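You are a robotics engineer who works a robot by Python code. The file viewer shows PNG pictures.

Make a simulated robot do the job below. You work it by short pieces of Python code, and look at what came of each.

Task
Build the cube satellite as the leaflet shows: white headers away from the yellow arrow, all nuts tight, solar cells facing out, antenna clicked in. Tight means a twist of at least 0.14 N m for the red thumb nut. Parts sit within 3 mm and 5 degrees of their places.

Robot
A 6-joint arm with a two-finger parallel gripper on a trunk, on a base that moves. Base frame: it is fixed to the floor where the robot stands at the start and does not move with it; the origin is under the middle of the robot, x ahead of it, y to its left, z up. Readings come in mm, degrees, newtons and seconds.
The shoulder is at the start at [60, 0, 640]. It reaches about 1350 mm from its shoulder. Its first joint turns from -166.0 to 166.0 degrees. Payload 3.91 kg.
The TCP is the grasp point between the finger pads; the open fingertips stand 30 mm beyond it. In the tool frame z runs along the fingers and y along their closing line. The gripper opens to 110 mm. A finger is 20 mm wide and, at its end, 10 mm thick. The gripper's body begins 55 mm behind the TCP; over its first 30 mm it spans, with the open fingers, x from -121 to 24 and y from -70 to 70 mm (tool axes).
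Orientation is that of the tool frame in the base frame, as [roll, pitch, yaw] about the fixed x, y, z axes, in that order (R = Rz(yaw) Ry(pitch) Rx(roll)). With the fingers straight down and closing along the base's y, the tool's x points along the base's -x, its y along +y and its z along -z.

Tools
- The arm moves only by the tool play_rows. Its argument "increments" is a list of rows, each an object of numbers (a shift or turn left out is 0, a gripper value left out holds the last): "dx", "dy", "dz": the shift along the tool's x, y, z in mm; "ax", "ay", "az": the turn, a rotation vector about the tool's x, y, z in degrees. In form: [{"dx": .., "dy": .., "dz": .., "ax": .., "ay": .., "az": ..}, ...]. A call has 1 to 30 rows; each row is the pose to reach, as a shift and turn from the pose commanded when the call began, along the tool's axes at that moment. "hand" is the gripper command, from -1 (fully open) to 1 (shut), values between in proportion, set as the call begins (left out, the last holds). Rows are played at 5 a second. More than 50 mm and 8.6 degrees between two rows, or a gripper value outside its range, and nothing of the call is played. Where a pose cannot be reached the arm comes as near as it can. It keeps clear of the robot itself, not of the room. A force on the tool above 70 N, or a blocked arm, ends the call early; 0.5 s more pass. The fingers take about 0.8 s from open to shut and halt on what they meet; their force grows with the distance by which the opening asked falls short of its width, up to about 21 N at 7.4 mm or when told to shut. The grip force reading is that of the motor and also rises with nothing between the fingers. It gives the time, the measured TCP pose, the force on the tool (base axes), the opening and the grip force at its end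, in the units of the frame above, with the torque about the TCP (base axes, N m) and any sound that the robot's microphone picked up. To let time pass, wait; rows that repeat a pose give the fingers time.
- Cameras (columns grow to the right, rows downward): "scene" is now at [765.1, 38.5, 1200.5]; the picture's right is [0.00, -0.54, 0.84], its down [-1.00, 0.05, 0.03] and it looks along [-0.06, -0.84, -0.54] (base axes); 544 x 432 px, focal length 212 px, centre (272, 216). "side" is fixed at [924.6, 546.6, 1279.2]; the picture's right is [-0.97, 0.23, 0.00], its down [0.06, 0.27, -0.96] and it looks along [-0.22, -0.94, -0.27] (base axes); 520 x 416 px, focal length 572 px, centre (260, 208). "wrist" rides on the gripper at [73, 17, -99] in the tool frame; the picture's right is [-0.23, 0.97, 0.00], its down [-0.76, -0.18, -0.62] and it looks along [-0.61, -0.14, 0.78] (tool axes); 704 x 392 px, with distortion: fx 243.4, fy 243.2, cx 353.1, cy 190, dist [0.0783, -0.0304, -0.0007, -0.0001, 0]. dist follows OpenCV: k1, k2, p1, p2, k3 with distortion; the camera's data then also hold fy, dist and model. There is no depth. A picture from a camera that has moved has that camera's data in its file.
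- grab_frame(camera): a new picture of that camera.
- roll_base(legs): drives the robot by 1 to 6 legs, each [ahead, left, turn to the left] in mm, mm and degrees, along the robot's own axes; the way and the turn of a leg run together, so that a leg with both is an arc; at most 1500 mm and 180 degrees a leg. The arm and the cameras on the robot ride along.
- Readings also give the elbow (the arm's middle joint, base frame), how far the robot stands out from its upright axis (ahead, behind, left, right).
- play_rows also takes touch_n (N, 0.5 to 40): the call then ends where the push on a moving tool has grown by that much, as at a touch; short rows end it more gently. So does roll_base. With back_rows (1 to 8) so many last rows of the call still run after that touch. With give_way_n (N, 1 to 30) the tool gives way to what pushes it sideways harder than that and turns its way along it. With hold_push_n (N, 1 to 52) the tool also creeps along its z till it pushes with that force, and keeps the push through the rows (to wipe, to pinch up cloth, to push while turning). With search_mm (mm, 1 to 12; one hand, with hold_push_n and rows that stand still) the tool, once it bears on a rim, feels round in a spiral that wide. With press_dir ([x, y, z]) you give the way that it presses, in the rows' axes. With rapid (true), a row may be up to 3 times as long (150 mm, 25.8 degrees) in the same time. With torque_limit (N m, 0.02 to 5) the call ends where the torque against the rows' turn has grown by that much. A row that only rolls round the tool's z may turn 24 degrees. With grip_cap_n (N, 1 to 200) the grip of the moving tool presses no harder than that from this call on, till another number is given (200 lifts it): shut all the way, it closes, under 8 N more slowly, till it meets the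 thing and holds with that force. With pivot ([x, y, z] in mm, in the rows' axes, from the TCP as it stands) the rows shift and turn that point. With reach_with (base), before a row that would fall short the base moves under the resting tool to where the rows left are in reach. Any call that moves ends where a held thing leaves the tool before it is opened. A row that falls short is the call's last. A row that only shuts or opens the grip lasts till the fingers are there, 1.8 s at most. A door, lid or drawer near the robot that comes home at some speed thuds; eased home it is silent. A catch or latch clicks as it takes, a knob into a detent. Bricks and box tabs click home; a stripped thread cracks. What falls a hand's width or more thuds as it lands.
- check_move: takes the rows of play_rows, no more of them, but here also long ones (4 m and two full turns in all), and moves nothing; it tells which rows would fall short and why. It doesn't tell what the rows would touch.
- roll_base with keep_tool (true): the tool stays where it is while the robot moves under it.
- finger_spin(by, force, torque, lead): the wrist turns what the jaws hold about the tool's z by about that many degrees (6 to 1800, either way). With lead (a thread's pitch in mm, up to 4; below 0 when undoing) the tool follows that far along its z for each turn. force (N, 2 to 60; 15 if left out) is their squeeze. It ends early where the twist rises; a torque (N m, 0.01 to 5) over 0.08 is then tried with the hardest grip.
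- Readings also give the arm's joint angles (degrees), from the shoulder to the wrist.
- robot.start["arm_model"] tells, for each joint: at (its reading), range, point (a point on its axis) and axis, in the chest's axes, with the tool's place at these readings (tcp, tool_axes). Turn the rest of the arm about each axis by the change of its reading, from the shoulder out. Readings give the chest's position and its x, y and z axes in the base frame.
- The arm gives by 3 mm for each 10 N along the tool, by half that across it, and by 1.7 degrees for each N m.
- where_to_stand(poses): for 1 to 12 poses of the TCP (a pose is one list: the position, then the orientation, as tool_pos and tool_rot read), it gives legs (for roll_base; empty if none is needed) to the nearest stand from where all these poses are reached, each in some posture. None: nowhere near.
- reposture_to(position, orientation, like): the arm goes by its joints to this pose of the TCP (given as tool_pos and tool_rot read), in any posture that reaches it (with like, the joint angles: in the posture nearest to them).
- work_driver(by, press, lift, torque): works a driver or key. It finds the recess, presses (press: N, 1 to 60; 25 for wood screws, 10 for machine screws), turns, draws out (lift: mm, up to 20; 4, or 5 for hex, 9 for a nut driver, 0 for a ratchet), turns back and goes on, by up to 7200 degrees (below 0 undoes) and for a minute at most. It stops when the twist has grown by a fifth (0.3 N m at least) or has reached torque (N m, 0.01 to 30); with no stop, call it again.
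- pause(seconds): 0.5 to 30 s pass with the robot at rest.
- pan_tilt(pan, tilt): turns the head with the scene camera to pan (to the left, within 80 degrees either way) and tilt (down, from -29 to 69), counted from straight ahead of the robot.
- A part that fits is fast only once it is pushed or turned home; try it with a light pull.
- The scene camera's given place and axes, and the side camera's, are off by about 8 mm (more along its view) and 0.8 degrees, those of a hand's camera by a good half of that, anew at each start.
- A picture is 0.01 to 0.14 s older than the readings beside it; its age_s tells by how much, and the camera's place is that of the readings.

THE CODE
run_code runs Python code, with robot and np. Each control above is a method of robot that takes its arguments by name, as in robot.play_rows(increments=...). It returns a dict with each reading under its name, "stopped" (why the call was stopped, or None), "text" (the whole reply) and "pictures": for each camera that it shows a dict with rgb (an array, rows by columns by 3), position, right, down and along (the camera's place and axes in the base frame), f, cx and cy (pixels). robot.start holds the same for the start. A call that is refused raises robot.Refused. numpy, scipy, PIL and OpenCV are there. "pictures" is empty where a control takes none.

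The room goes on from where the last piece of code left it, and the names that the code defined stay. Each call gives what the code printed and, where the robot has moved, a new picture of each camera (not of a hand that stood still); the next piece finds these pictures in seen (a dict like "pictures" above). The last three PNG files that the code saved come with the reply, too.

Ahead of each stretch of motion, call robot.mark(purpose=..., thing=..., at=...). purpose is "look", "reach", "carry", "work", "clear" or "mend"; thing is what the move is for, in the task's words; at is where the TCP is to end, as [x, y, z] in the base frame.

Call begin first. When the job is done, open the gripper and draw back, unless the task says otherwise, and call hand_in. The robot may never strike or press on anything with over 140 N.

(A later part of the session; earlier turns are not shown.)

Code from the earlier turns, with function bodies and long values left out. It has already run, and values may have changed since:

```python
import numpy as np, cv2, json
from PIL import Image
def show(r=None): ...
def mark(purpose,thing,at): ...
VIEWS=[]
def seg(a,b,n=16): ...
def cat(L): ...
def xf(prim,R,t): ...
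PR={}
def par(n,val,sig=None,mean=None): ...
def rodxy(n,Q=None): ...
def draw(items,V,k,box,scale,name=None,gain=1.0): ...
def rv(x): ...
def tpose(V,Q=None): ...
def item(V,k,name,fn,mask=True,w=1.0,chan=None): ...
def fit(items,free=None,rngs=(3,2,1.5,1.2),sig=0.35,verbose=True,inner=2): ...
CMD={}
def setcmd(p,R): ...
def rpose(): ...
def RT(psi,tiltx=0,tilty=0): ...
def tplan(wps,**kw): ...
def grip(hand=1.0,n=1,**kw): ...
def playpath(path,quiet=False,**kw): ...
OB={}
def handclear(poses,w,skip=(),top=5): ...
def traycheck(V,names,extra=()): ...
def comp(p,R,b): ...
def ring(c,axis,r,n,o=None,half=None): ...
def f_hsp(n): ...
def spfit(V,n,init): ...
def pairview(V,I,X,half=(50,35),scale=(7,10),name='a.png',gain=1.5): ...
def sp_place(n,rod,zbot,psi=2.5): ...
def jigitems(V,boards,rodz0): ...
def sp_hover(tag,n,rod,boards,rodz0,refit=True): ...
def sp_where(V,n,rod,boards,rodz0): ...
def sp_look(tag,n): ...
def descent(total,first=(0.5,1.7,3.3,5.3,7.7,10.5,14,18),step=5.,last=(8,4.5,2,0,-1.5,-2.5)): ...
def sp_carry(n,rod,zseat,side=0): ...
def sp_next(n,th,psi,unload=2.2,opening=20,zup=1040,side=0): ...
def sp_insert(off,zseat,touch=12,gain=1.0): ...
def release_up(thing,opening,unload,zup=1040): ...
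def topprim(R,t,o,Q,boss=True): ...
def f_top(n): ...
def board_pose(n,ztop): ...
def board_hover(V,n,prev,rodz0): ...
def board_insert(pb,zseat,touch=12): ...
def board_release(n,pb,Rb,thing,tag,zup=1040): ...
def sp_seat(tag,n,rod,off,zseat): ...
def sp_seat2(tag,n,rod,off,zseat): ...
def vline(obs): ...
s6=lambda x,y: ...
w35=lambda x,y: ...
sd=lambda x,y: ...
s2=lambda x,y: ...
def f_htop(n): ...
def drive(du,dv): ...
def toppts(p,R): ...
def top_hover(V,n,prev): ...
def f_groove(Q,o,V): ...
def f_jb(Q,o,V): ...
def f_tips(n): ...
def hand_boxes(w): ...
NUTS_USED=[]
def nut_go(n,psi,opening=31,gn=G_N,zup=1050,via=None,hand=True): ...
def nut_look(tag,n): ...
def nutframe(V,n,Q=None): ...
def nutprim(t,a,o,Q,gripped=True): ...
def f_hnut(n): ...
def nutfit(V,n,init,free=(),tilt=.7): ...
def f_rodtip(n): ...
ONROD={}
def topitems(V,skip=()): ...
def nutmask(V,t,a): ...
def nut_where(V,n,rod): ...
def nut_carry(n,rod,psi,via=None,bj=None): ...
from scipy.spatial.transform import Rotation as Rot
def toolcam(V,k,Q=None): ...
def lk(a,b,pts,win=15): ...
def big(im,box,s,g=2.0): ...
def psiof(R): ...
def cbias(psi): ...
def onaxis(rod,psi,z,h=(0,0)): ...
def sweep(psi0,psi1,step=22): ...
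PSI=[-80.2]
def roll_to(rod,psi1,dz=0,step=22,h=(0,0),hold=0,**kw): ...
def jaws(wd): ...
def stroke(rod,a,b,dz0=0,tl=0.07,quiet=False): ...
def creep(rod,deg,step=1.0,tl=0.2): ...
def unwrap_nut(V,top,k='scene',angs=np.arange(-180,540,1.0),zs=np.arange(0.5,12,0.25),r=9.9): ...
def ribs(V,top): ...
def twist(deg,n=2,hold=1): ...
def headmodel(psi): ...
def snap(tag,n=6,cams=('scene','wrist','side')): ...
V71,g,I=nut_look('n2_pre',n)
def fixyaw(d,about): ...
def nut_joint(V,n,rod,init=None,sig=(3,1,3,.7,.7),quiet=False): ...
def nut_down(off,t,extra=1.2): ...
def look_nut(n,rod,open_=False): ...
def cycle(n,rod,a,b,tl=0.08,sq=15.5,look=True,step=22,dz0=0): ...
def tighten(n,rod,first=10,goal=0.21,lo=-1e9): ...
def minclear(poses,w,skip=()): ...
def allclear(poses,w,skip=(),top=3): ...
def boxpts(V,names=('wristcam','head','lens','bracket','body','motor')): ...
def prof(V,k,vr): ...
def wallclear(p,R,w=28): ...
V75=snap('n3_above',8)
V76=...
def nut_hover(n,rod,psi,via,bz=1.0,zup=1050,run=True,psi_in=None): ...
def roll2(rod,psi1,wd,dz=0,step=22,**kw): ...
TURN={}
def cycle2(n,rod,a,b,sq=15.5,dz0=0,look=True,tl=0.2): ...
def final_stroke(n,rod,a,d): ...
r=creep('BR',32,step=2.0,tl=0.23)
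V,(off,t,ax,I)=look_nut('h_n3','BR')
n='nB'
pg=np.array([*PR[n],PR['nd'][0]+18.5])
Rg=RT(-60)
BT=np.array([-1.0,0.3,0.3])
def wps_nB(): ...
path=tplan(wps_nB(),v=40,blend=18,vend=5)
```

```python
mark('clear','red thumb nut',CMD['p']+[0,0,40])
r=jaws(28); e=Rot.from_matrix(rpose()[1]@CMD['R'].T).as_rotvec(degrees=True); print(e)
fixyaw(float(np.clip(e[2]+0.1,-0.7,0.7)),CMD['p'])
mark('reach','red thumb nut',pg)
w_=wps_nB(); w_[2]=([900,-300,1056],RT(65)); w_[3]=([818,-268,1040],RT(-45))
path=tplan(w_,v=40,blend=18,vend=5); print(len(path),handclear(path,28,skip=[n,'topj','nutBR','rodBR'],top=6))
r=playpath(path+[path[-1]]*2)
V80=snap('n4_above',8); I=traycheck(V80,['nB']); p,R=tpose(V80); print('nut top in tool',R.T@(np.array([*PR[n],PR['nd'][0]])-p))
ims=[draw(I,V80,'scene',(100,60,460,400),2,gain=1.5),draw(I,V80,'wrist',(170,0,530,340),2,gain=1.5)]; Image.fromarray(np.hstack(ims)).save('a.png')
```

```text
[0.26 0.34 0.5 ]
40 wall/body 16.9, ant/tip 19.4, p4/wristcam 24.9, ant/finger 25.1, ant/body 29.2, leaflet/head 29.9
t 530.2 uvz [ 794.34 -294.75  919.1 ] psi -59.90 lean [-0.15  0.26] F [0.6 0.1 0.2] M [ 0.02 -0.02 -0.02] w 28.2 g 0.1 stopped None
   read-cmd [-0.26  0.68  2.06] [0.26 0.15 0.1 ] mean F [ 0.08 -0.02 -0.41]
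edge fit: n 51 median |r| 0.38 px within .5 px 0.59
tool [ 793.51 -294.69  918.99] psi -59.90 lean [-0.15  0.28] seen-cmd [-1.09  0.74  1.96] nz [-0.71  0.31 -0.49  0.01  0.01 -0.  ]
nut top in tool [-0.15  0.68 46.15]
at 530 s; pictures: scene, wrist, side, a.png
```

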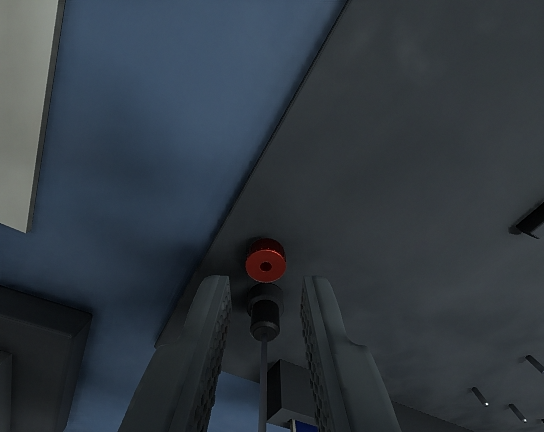

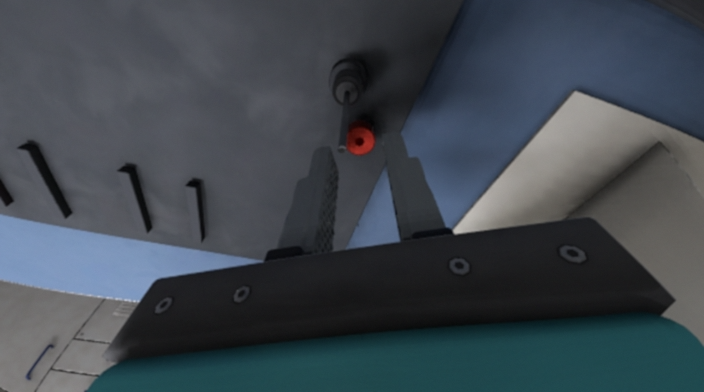

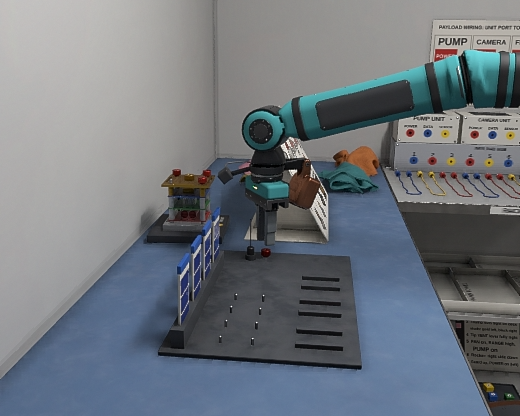

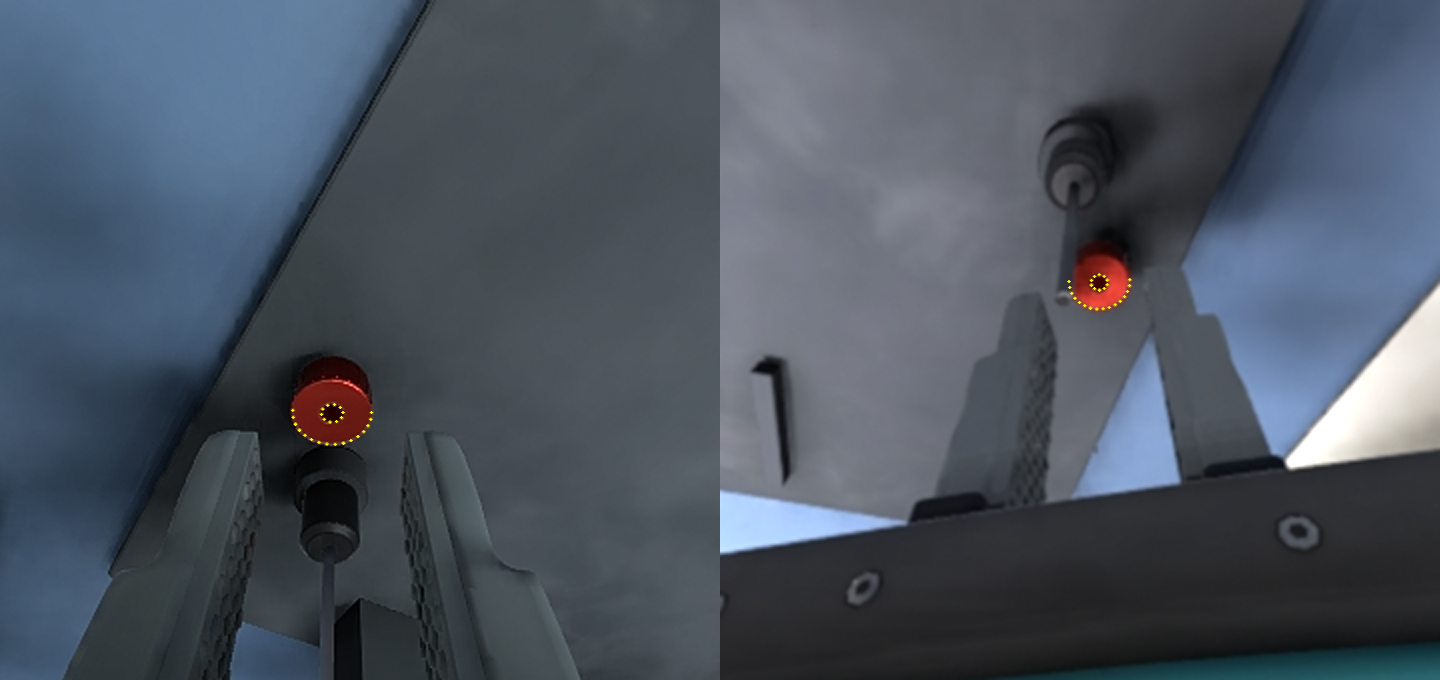

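```python
p0,R0=CMD['p'].copy(),CMD['R'].copy(); D=46.15-18.7; corr=np.array([0.2,-0.4,0])
path=[(p0+corr+[0,0,-x],R0) for x in (4,9,14,19,23,D-1.2,D)]
r=playpath(path+[path[-1]],touch_n=3)
V81,g,I=nut_look('n4_pre','nB')
if abs(g[1])<1.6 and abs(g[0])<2 and not r['stopped']:
    r=grip(1.0); NUTS_USED.append('nB'); OB.pop('nB',None)
    V82=snap('n4_grip',8); I=nutfit(V82,'h_n4',[g[0],0.2,g[2],0,0]); pairview(V82,I,nutframe(V82,'h_n4')[0])
    via=[([822,-268,1052],RT(-42)),([900,-290,1062],RT(65)),([962,-360,1062],RT(165))]
    path=nut_hover('h_n4','BL',226,via,run=False,psi_in=208,bz=1.6,zup=1030)
    print(np.round([[*p,psiof(R),wallclear(p,R)[0]] for p,R in path[::2]+path[-1:]]))
```

```text
t 532.0 uvz [ 795.07 -295.66  892.1 ] psi -59.90 lean [-0.06  0.31] F [-0.66 -0.23 -0.2 ] M [-0.01  0.01 -0.02] w 28.2 g 0.1 stopped None
   read-cmd [0.27 0.17 2.51] [0.31 0.06 0.1 ] mean F None
edge fit: n 49 median |r| 0.41 px within .5 px 0.59
tool [ 794.53 -294.43  891.18] psi -59.91 lean [-0.14  0.3 ] seen-cmd [-0.27  1.4   1.6 ] nz [-0.9   0.88 -0.87  0.    0.01 -0.  ]
nut top in tool [-1.17  0.25 18.34]
t 532.6 uvz [ 794.88 -295.72  891.8 ] psi -60.50 lean [-0.2   0.35] F [-0.13  0.06  0.7 ] M [-0.01 -0.03  0.02] w 18.9 g 20.8 stopped None
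   read-cmd [0.08 0.11 2.21] [ 0.35  0.2  -0.5 ] mean F [-0.33  0.    0.46]
edge fit: n 113 median |r| 0.26 px within .5 px 0.74
nut in hand [-1.44  0.19 17.73 -0.18  2.3 ] +- [0.05 0.05 0.04 0.43 0.36]
45 wall/wristcam 2.0, ant/body 11.9, p4/wristcam 13.8, ant/tip 13.8, ant/finger 16.8, wall/body 17.8, wall/wrist 20.1, wall/bracket 25.3
[[ 795. -296.  898.  -60.  198.]
 [ 795. -296.  954.  -60.  198.]
 [ 797. -294. 1029.  -59.  196.]
 [ 819. -271. 1050.  -44.  183.]
 [ 832. -271. 1053.  -28.  186.]
 [ 844. -274. 1055.  -12.  194.]
 [ 855. -277. 1056.    4.  185.]
 [ 867. -281. 1058.   20.  165.]
 [ 879. -284. 1059.   36.  128.]
 [ 890. -287. 1061.   51.   98.]
 [ 901. -292. 1062.   67.   77.]
 [ 911. -303. 1062.   83.   63.]
 [ 921. -314. 1062.   99.   53.]
 [ 931. -325. 1062.  115.   47.]
 [ 941. -336. 1062.  130.   48.]
 [ 950. -347. 1062.  146.   57.]
 [ 960. -358. 1062.  162.   73.]
 [ 980. -376. 1060.  178.   61.]
 [1003. -395. 1059. -166.   35.]
 [1022. -412. 1056. -152.   16.]
 [1024. -413. 1041. -142.    9.]
 [1024. -413. 1031. -136.    2.]
 [1024. -413. 1027. -134.   -1.]
 [1024. -413. 1027. -134.   -1.]]
at 533 s; pictures: scene, wrist, side, a.png
```

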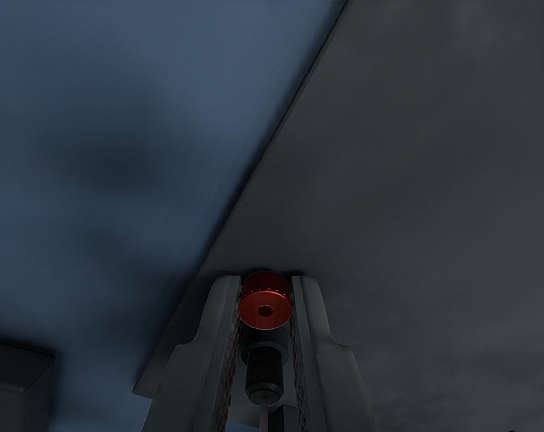

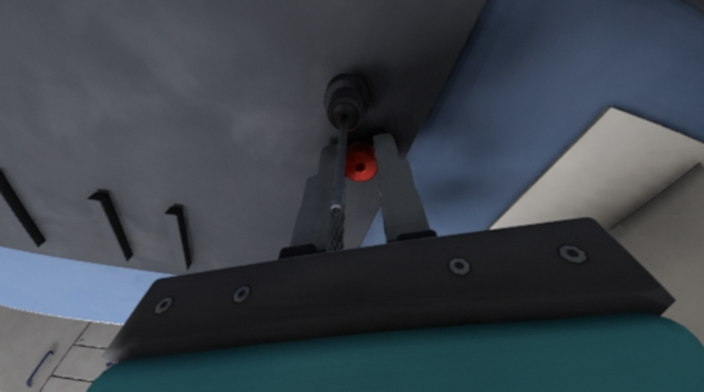

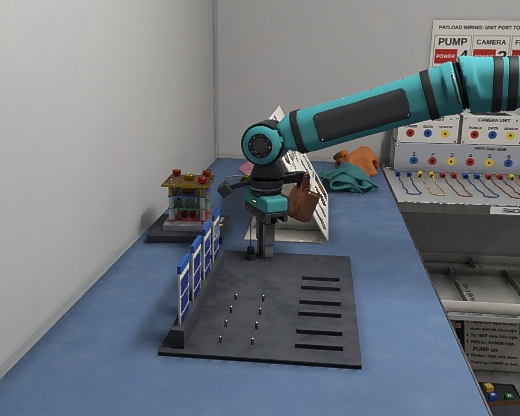

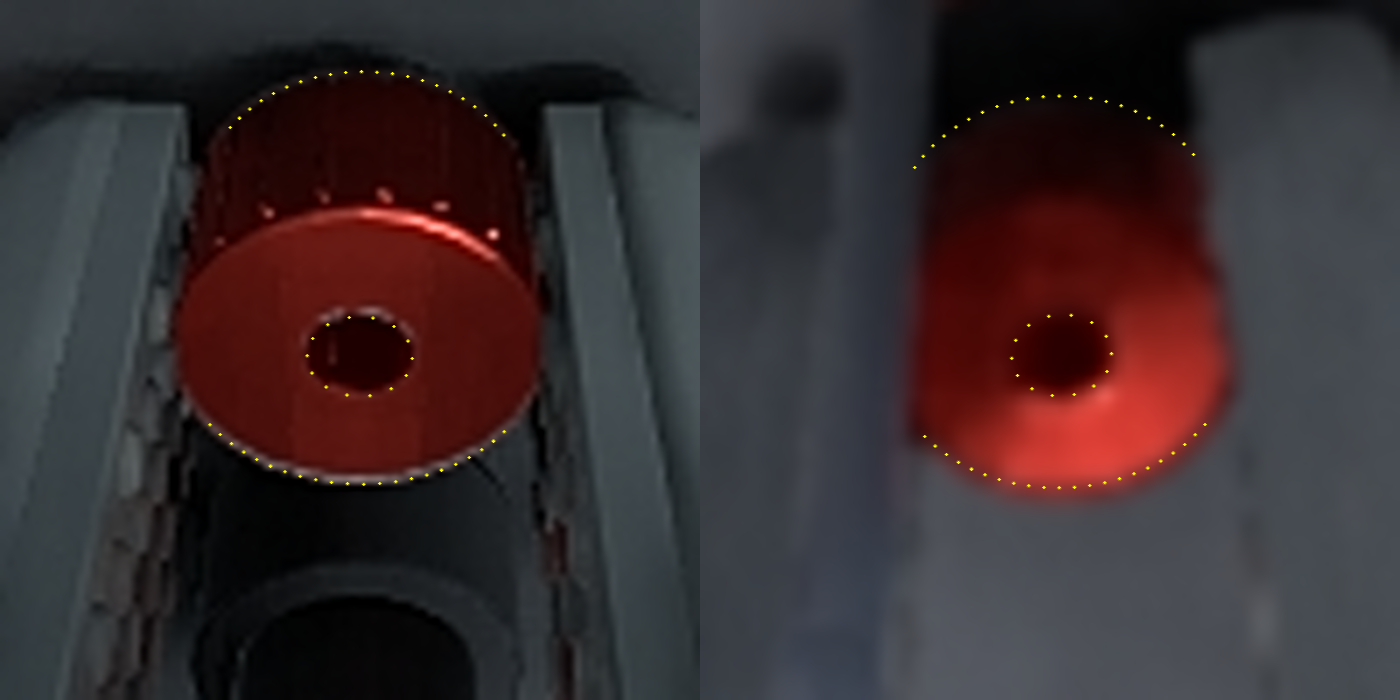

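```python
PR['h_n4'][3:]=0
r=nut_hover('h_n4','BL',226,via,psi_in=208,bz=1.6,zup=1030)
print(r['joint angles'],r['stands out'])
V83=snap('n4_hover',8); off,t,a,I=nut_joint(V83,'h_n4','BL'); pairview(V83,I,t+5*a)
```

```text
45 wall/wristcam 2.0, ant/body 11.9, p4/wristcam 13.8, ant/tip 13.8, ant/finger 16.8, wall/body 17.8, wall/wrist 20.1, wall/bracket 25.3
t 542.6 uvz [1022.13 -414.19 1028.1 ] psi -134.60 lean [-0.64  0.35] F [-0.09 -0.66 -0.7 ] M [0.   0.02 0.04] w 18.3 g 20.7 stopped None
   read-cmd [-1.39 -1.25  1.17] [ 0.35  0.64 -0.6 ] mean F [0.19 0.11 0.13]
[34.7, 26.8, 0.0, 58.6, 0.2, 94.9, -151.1] [825.0, 305.0, 305.0, 584.0]
edge fit: n 457 median |r| 0.17 px within .5 px 0.86
head [ 0.    0.56 -0.13 -0.05  0.04 -0.01] nz [-0.14  1.61 -0.16  0.04  0.02 -0.15]
nut in hand [-1.49  0.08 17.58 -0.25  0.43] +- [0.07 0.06 0.09 0.4  0.34]
tool [1023.05 -413.31 1027.27] psi -134.68 lean [-0.61  0.34] seen-cmd [-0.47 -0.37  0.34]
nut top [1021.75 -412.21 1009.71] foot - rod tip [-0.13 -0.57  4.41] foot above plate 13.97 lean [-0.48 -0.14]
at 543 s; pictures: scene, wrist, side, a.png
```

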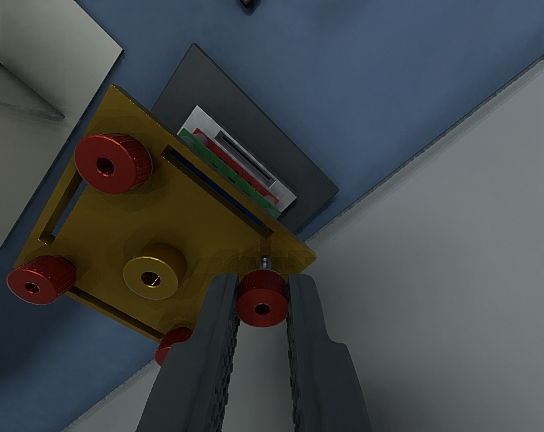

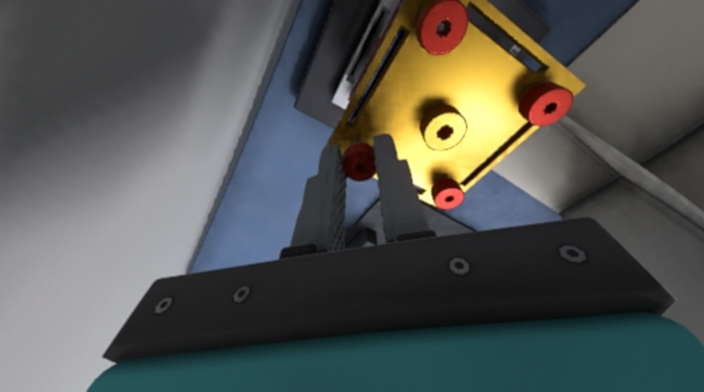

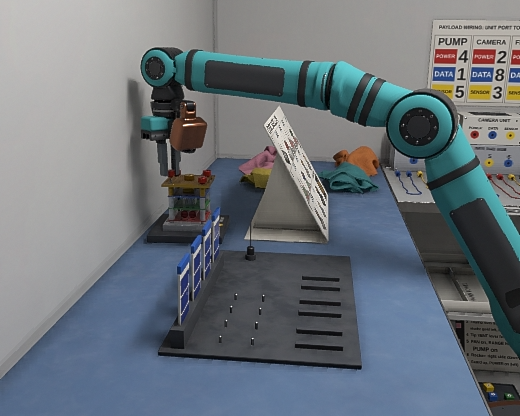

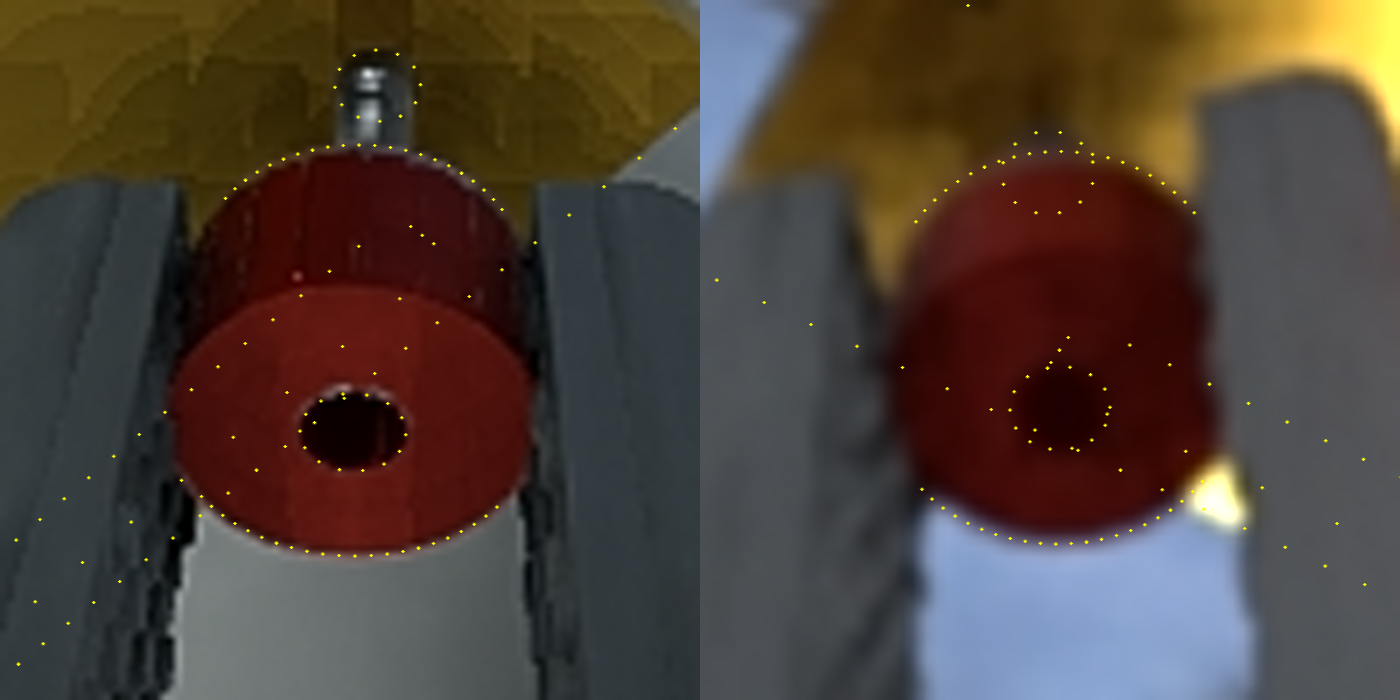

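```python
setcmd(CMD['p'],rv([0.25,0.3,-0.35])@CMD['R'])
p0=CMD['p'].copy(); R0=RT(226); c=np.array([0.0,0.7,0]); D=t[2]-998.7+1.2
ds=[0.6,2.0]+list(np.linspace(2,D,int(np.ceil((D-2)/1.7))+1)[1:]); path=[(p0+c+[0,0,-d],R0) for d in ds]
r=playpath(path+[path[-1]],touch_n=7)
V84=snap('n4_on',8); off,t,a,I=nut_joint(V84,'h_n4','BL'); pairview(V84,I,t+5*a)
```

```text
t 545.1 uvz [1023.42 -413.32 1016.9 ] psi -134.00 lean [-0.42 -0.15] F [-3.69 -1.27 -0.2 ] M [-0.07  0.07  0.01] w 18.3 g 21.0 stopped stopped in row 10: the force on the tool changed by as much as was asked; the commanded pose now lies on the row's line, as far along as the tool got
   read-cmd [-0.1  -1.09 -0.01] [-0.15  0.42  0.  ] mean F None
edge fit: n 428 median |r| 0.15 px within .5 px 0.89
head [-0.09  0.64 -0.08  0.05  0.04 -0.  ] nz [-0.56  1.67 -0.12  0.06  0.02 -0.12]
nut in hand [-1.61  0.23 17.84  0.61  0.61] +- [0.07 0.06 0.08 0.4  0.34]
tool [1022.79 -412.3  1016.61] psi -134.13 lean [-0.44 -0.03] seen-cmd [-0.73 -0.06 -0.3 ]
nut top [1021.33 -411.35  998.78] foot - rod tip [-0.32  0.32 -6.52] foot above plate 3.04 lean [ 0.42 -0.02]
at 545 s; pictures: scene, wrist, side, a.png
```

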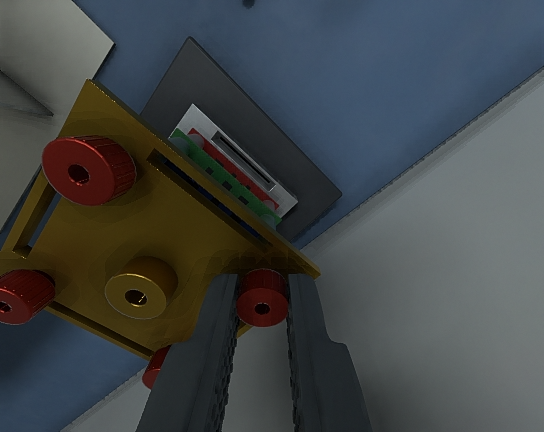

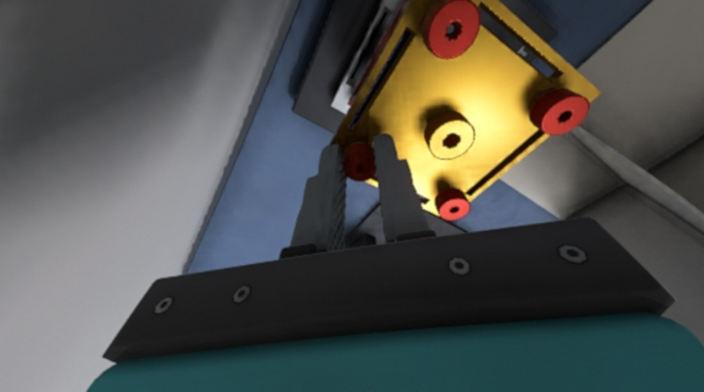

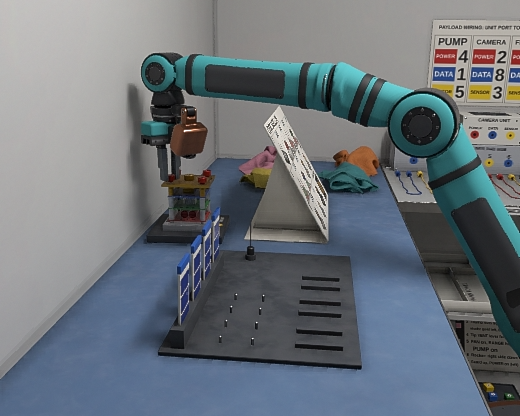

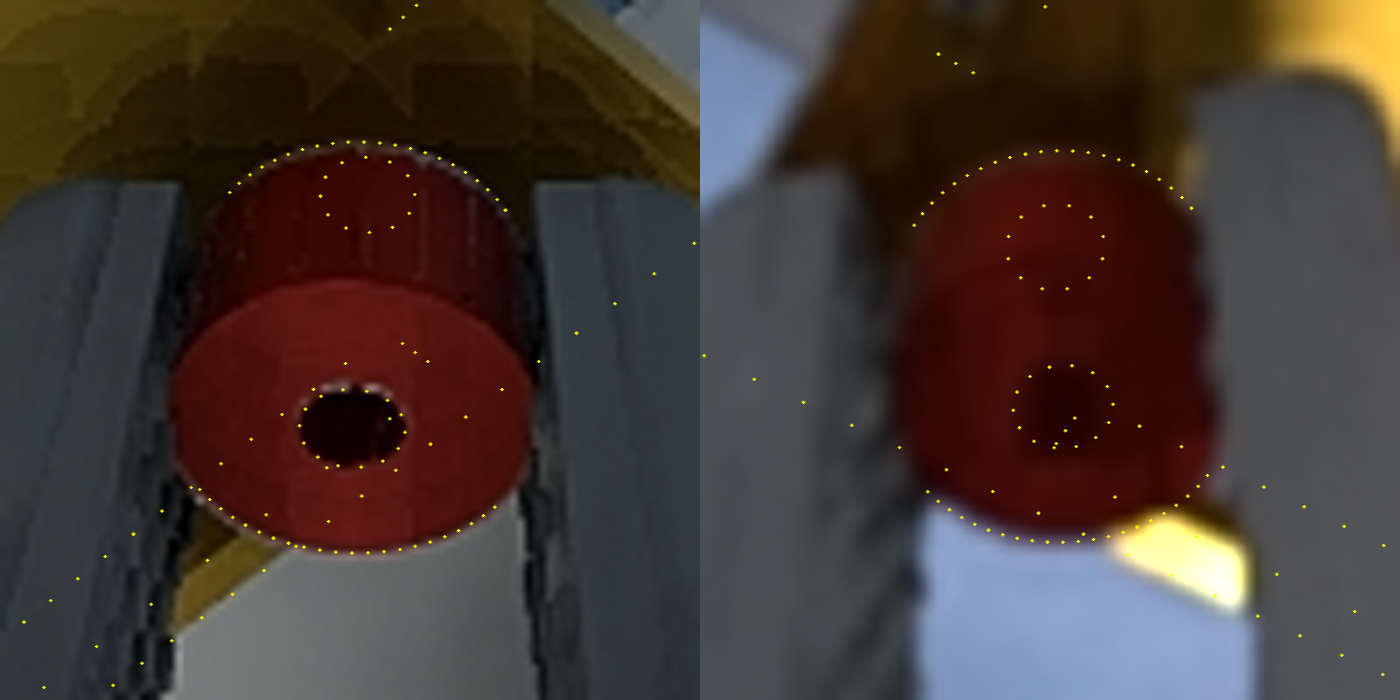

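```python
CB=[np.array([0.1,-0.1]),np.array([0.1,-0.1])]
mark('work','red thumb nut',[*rodxy('BL'),1013.7])
path=[onaxis('BL',p_,CMD['p'][2]-0.9-0.15*i/3,PR['h_n4'][:2]) for i,p_ in enumerate(sweep(226,157))]
r=playpath(path,torque_limit=0.15); PSI[0]=psiof(CMD['R'])%360; TURN['h_n4']=226-PSI[0]; print(r['stands out'])
if not r['stopped']:
    PR['h_n4'][:3]=[0,0,18]
    r,z=cycle2('h_n4','BL',231,157,dz0=0.9)
    for i in range(7):
        if not r['stopped']: r,z=cycle2('h_n4','BL',231,157,look=(i%2==0))
```

```text
t 546.6 uvz [1020.55 -414.21 1016.5 ] psi 156.90 lean [-0.2  0.3] F [-1.66  2.07  2.4 ] M [ 0.03 -0.08  0.03] w 18.3 g 20.9 stopped None
   read-cmd [-0.69 -1.06  0.69] [ 0.3  0.2 -0.1] mean F None
[862.0, 305.0, 305.0, 550.0]
t 550.5 top 998.57 inhand [ 0.3 -0.7 17.5] | total 143 w 18.5 g 8.0 F [-2.6  2.7  0. ] Mz 0.0 
t 554.7 top 998.46 inhand [ 0.5 -0.3 17.9] | total 217 w 18.5 g 8.3 F [-2.4  1.3  1.7] Mz 0.02 
t 558.7  | total 291 w 18.6 g 8.2 F [-1.1  1.4 -0.1] Mz 0.03 
t 562.6 top 998.05 inhand [-0.1 -0.8 18.2] | total 365 w 18.8 g 8.4 F [-1.6  3.4  0.1] Mz 0.01 
t 567.1  | total 439 w 18.6 g 8.4 F [-0.5  3.4  0.1] Mz 0.09 
t 570.9 top 997.76 inhand [-0.  -0.  17.4] | total 513 w 19.0 g 8.0 F [-1.9  2.  -0.5] Mz 0.02 
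t 575.1  | total 587 w 18.7 g 8.3 F [-2.1  4.5 -0.2] Mz -0.05 
t 579.5 top 997.43 inhand [-0.   0.2 17.6] | total 661 w 18.4 g 8.3 F [-2.3  4.1  1.2] Mz 0.05
at 580 s; pictures: scene, wrist, side
```

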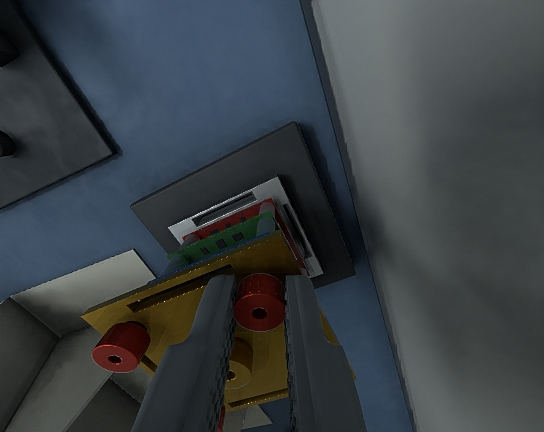

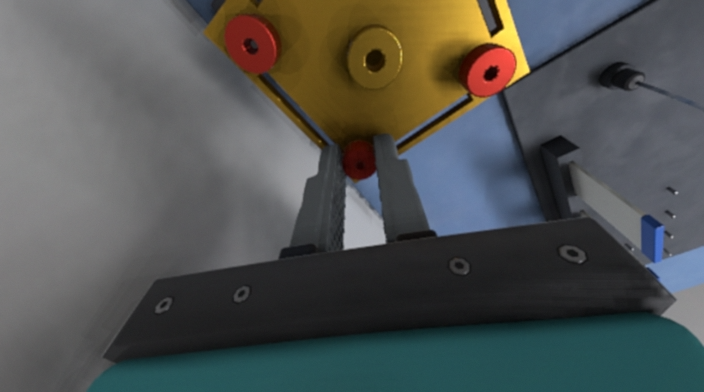

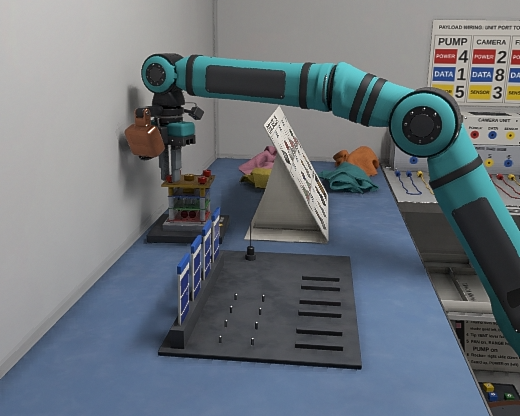

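```python
CB=[np.array([0.3,-0.5]),np.array([0.3,-0.5])]
for i in range(10):
    r,z=cycle2('h_n4','BL',231,157,look=(i%3==0))
    if r['stopped']: break
if not r['stopped']: r,z=cycle2('h_n4','BL',231,157,sq=-1,tl=0.26)
```

```text
t 583.8 top 997.33 inhand [ 1.   0.1 17.5] | total 735 w 18.6 g 8.4 F [3.8 3.1 1.9] Mz 0.04 
t 589.1  | total 809 w 19.0 g 7.9 F [ 3.1 -1.6  0.6] Mz -0.01 
t 593.2  | total 883 w 18.8 g 8.1 F [ 3.1 -0.   0.4] Mz 0.0 
t 597.3 top 996.88 inhand [ 0.8  0.2 18. ] | total 957 w 18.9 g 8.0 F [ 7.2 -1.1  2.1] Mz 0.02 
t 602.0  | total 1031 w 18.7 g 8.3 F [ 2.9 -1.3 -0.4] Mz 0.03 
t 605.9  | total 1105 w 18.5 g 8.4 F [ 4.5 -0.2  1.9] Mz 0.03 
t 610.2 top 996.40 inhand [ 0.5 -0.  18.5] | total 1179 w 18.4 g 8.1 F [3.3 0.8 2.4] Mz -0.01 
t 614.5  | total 1253 w 18.7 g 8.0 F [3.5 0.9 0.2] Mz 0.03 
t 618.2  | total 1327 w 18.7 g 7.8 F [ 4.1  0.  -0.6] Mz 0.02 
t 622.8 top 995.88 inhand [ 0.8  0.4 17.2] | total 1401 w 18.8 g 8.6 F [ 4.7  3.4 -0.2] Mz 0.01 
t 627.5 top 995.69 inhand [ 0.7 -0.4 17.6] | total 1475 w 18.7 g 20.7 F [4.5 0.3 0.3] Mz 0.06
at 628 s; pictures: scene, wrist, side
```

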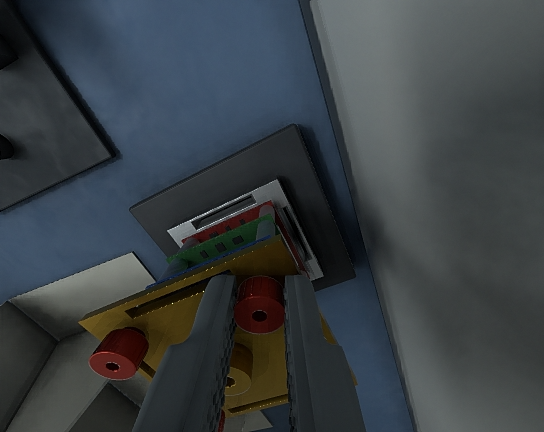

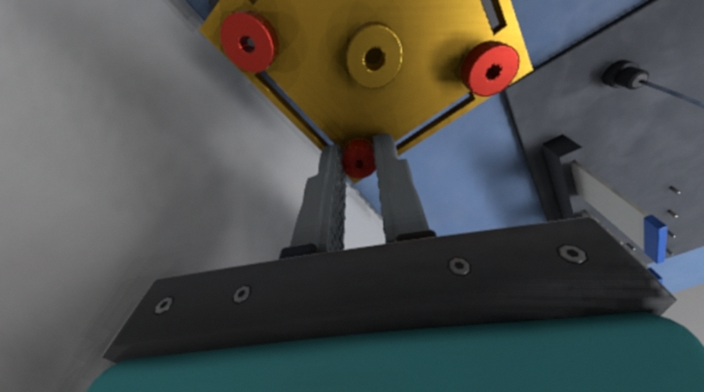

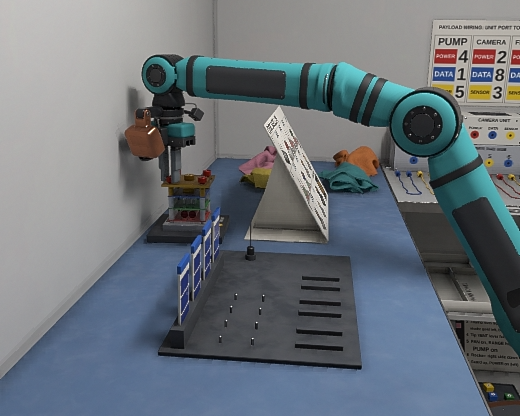

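```python
CB=[np.array([-0.1,-0.5]),np.array([-0.1,-0.5])]
roll2('BL',231,27); r=jaws(-1); show(r)
V,(off,t,ax,I)=look_nut('h_n4','BL'); print('ribs',ribs(V,t),'psi',psiof(tpose(V)[1]))
r=creep('BL',72,step=3.0,tl=0.23)
V,(off,t,ax,I)=look_nut('h_n4','BL'); print('ribs',ribs(V,t),'psi',psiof(tpose(V)[1]))
```

```text
t 630.5 uvz [1021.33 -413.09 1013.4 ] psi -129.10 lean [-0.5   0.02] F [-3.04 -2.53 -0.9 ] M [ 0.04  0.06 -0.02] w 18.7 g 21.3 stopped None
tool [1021.14 -410.64 1013.66] psi -129.19 lean [-0.62  0.01] seen-cmd [-0.71  0.54  0.08]
nut top [1021.34 -411.37  995.56] foot - rod tip [-0.42  0.31 -9.74] foot above plate -0.18 lean [0.   0.02]
ribs (np.float64(7.092897635450591), np.float64(0.31517305822448055)) psi -129.18641585029675
t 637.0 turned 43.9 w 18.4 g 21.5 F [-1.55 -0.11 -0.1 ] M [-0.02 -0.05 -0.1 ] stopped in row 16: the torque grew by the amount asked; the commanded pose is now the measured one
tool [1021.51 -410.63 1013.46] psi -173.01 lean [-0.27  0.22] seen-cmd [-0.35  0.54 -0.03]
nut top [1021.28 -411.44  995.61] foot - rod tip [-0.45  0.26 -9.69] foot above plate -0.13 lean [0.09 0.09]
ribs (np.float64(9.407435914026475), np.float64(0.44841817857072036)) psi -173.0083135680814
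at 637 s; pictures: scene, wrist, side
```

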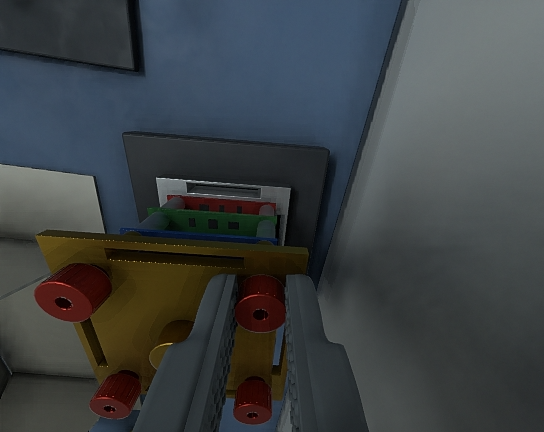

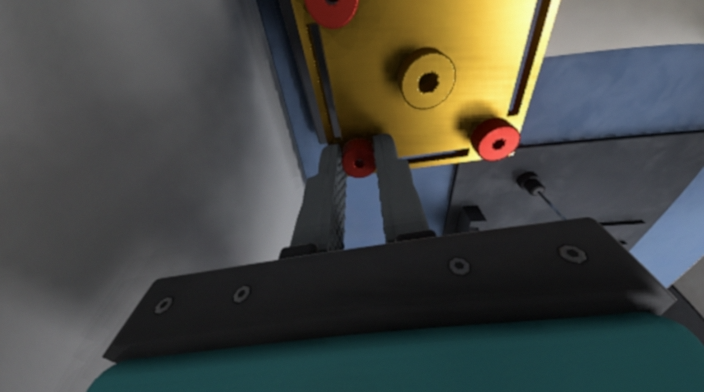

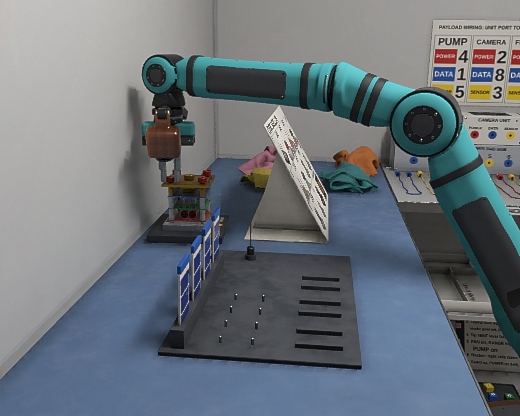

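```python
r=twist(14,n=4,hold=0); V,(off,t,ax,I)=look_nut('h_n4','BL'); print('ribs',ribs(V,t),'psi',psiof(tpose(V)[1]))
```

```text
t 638.3 uvz [1021.49 -413.25 1013.1 ] psi 173.50 lean [-0.16  0.32] F [-2.33 -0.91 -0.2 ] M [0.   0.02 0.17] w 18.9 g 21.4 stopped None
tool [1021.66 -411.09 1013.56] psi 173.37 lean [-0.1   0.41] seen-cmd [-0.2   0.08  0.07]
nut top [1021.42 -411.41  995.64] foot - rod tip [-0.41  0.26 -9.66] foot above plate -0.10 lean [-0.27 -0.02]
ribs (np.float64(5.22285702931743), np.float64(0.39705516054553497)) psi 173.3677553346665
at 638 s; pictures: scene, wrist, side
```

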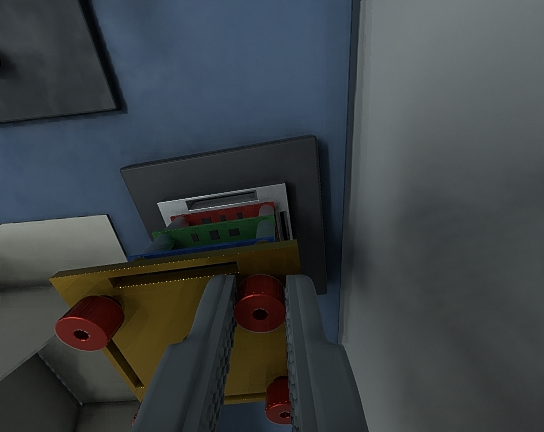

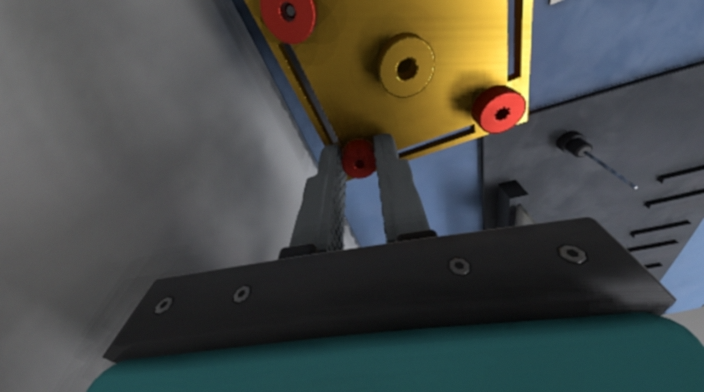

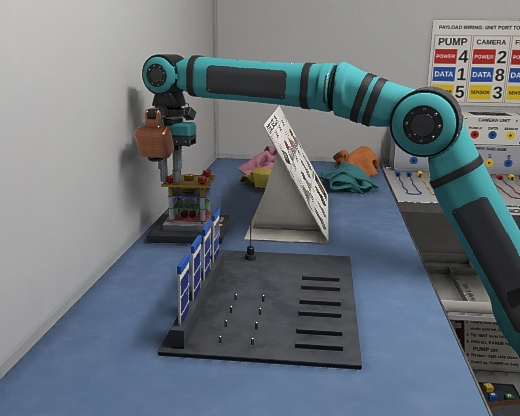

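```python
ONROD['BL']=995.65
OB['nutBL']=np.array([[rodxy('BL')[0]+10*np.cos(a),rodxy('BL')[1]+10*np.sin(a),z] for a in np.linspace(0,6.28,16) for z in (984,990,995.7)])
print(PR['topj'],[k for k in PR if not k.startswith(('nz_','head_v','h_'))])
par('pd',[27,2.5,11.5,1.5,115],[1,.6,1,.6,20])
for n,v in zip(['p1','p2','p3','p4'],[57,-28,-114.3,-199]): par(n,[881.3,v,979.5,0,0,0],[3,3,1.5,1,1,1])
def box_edges(c,h,o,n=(10,3,4),skip=()):
    # visible edges of an axis-aligned box (local frame), o = eye in that frame
    L=[]; c=np.array(c,float); h=np.array(h,float)
    for ax in range(3):
        i,j=[a for a in range(3) if a!=ax]
        for s1 in (1,-1):
            for s2 in (1,-1):
                v1=s1*(o[i]-c[i])>h[i]; v2=s2*(o[j]-c[j])>h[j]
                if not(v1 or v2) or (ax,s1,s2) in skip: continue
                a=c.copy(); a[i]+=s1*h[i]; a[j]+=s2*h[j]; b=a.copy(); m=min(1.0,h[ax]*0.35); a[ax]-=h[ax]-m; b[ax]+=h[ax]-m
                L.append(seg(a,b,n[ax]))
    return L
def panel_prim(p,R,o,Q,Lvis=None,R0=None,p0=None):
    W,tb,hb,tp,L=Q['pd']; W0,tb0,hb0,tp0,L0=PD0
    ol=(o-p0)@R0
    def be(c,h,c0,h0,n,skip):
        out=[]; c=np.array(c,float); h=np.array(h,float)
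        for ax in range(3):
            i,j=[a for a in range(3) if a!=ax]
            for s1 in (1,-1):
                for s2 in (1,-1):
                    v1=s1*(ol[i]-c0[i])>h0[i]; v2=s2*(ol[j]-c0[j])>h0[j]
                    if not(v1 or v2) or skip(ax,s1,s2): continue
                    a=c.copy(); a[i]+=s1*h[i]; a[j]+=s2*h[j]; b=a.copy(); m=min(1.5,h0[ax]*0.4); a[ax]-=h[ax]-m; b[ax]+=h[ax]-m
                    out.append(seg(a,b,n[ax]))
        return out
    E=be([0,0,hb/2],[W,tb,hb/2],[0,0,hb0/2],[W0,tb0,hb0/2],(14,3,4),lambda ax,s1,s2:False)
    Lv=L if Lvis is None else Lvis; Lv0=L0 if Lvis is None else Lvis
    E+=be([0,0,(hb+Lv)/2],[W,tp,(Lv-hb)/2],[0,0,(hb0+Lv0)/2],[W0,tp0,(Lv0-hb0)/2],(14,3,22),lambda ax,s1,s2:ax!=2 and (s2<0 or Lvis is not None))
    return xf(cat(E),R,p)
PD0=PR['pd'].copy()
def rackframe(x): return np.array(x[:3]), rv(x[3:6])@RT(0)
def f_rackpanel(n):
    p0,R0=rackframe(PR[n])
    def f(Q,o,V):
        p,R=rackframe(Q[n]); return panel_prim(p,R,o,Q,Lvis=88,R0=R0,p0=p0)
    return f
I=[item(V,k,'p4',f_rackpanel('p4')) for V in (V75,V76) for k in ('wrist',)]+[item(V71,'wrist',n,f_rackpanel(n)) for n in ('p3','p4')]
Image.fromarray(np.vstack([draw(I,V75,'wrist',(0,0,400,260),3,gain=1.3),draw(I,V76,'wrist',(0,0,400,392),3,gain=1.3)])).save('a.png')
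```

```text
[ 986.85 -448.53    2.56  980.74    0.01    0.15] ['cal_scene', 'int_scene', 'cal_wrist', 'int_wrist', 'cal_side', 'int_side', 'bd', 'bz', 'red', 'green', 'blue', 'sf1', 'sf2', 'sf3', 'sf4', 'sb1', 'sb2', 'sb3', 'sb4', 'nA', 'nB', 'nC', 'nD', 'spd', 'nd', 'jig', 'rr', 'fing', 'trayz', 'head_0_24', 'head_55_-12', 'head_-57_3', 'pl', 'redj', 'dBL', 'dBR', 'dFL', 'dFR', 'td', 'top', 'greenj', 'bluej', 'jb', 'topj', 'nh']
at 638 s; pictures: a.png
```

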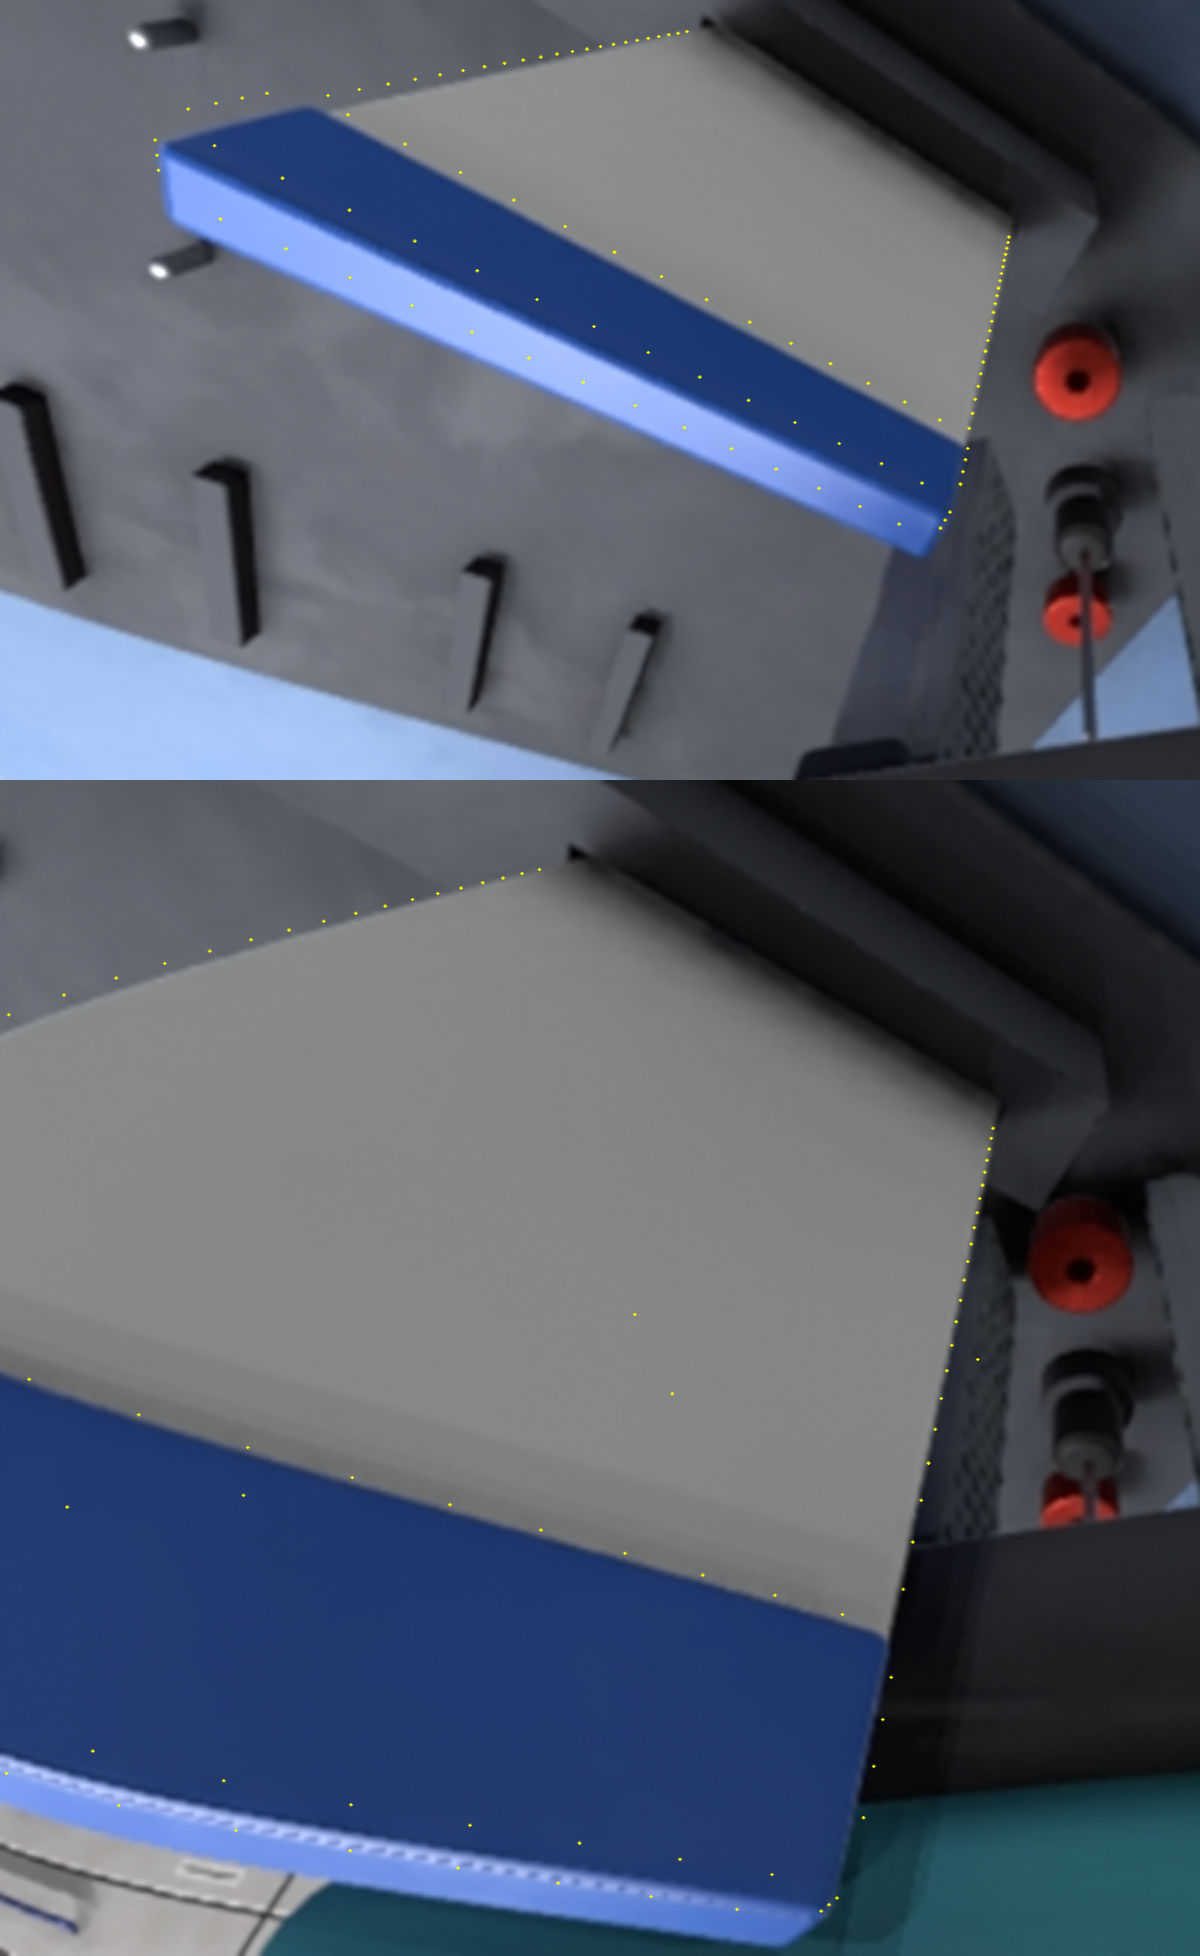

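```python
PR['p4'][:3]=[880.0,-199.3,980.5]
TAG={V['tag']:V for V in VIEWS}
def panelitems(V,names,cams=('scene','wrist')): return [item(V,k,n,f_rackpanel(n)) for n in names for k in cams if k in V]
I=panelitems(V75,['p4'])+panelitems(V76,['p4'],['wrist'])+panelitems(V71,['p4','p3'],['wrist'])
SD=fit(I,free=['p4','p3'],rngs=(10,7,5,3)); I=panelitems(V75,['p4'])+panelitems(V76,['p4'],['wrist'])+panelitems(V71,['p4','p3'],['wrist'])
SD=fit(I,free=['p4','p3','pd'],rngs=(4,3,2,1.5)); print(PR['p4'],PR['p3'],PR['pd'],SD)
Image.fromarray(np.vstack([draw(I,V75,'wrist',(0,0,400,260),3,gain=1.3),draw(I,V76,'wrist',(0,0,400,392),3,gain=1.3)])).save('a.png')
Vs=TAG['n2_s1']; J=panelitems(Vs,['p1','p2','p3','p4'],['scene','side'])
Image.fromarray(np.hstack([draw(J,Vs,'scene',(380,250,544,432),5,gain=1.5),draw(J,Vs,'side',(150,180,250,362),5)])).save('b.png')
Image.fromarray(draw(I,V75,'scene',(230,280,350,432),7,gain=1.8)).save('c.png')
```

```text
edge fit: n 180 median |r| 0.46 px within .5 px 0.52
edge fit: n 177 median |r| 0.17 px within .5 px 0.83
[ 879.51 -199.59  980.1     0.18   -0.76   -0.65] [ 884.16 -110.23  979.43   -2.25    1.57    0.13] [ 26.83   2.26  13.56   2.27 115.  ] {'pd': array([ 0.03,  0.02,  0.07,  0.02, 20.  ]), 'p3': array([2.48, 1.76, 1.5 , 0.63, 0.84, 1.  ]), 'p4': array([0.03, 0.05, 0.02, 0.05, 0.04, 0.06])}
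at 638 s; pictures: a.png, b.png, c.png
```

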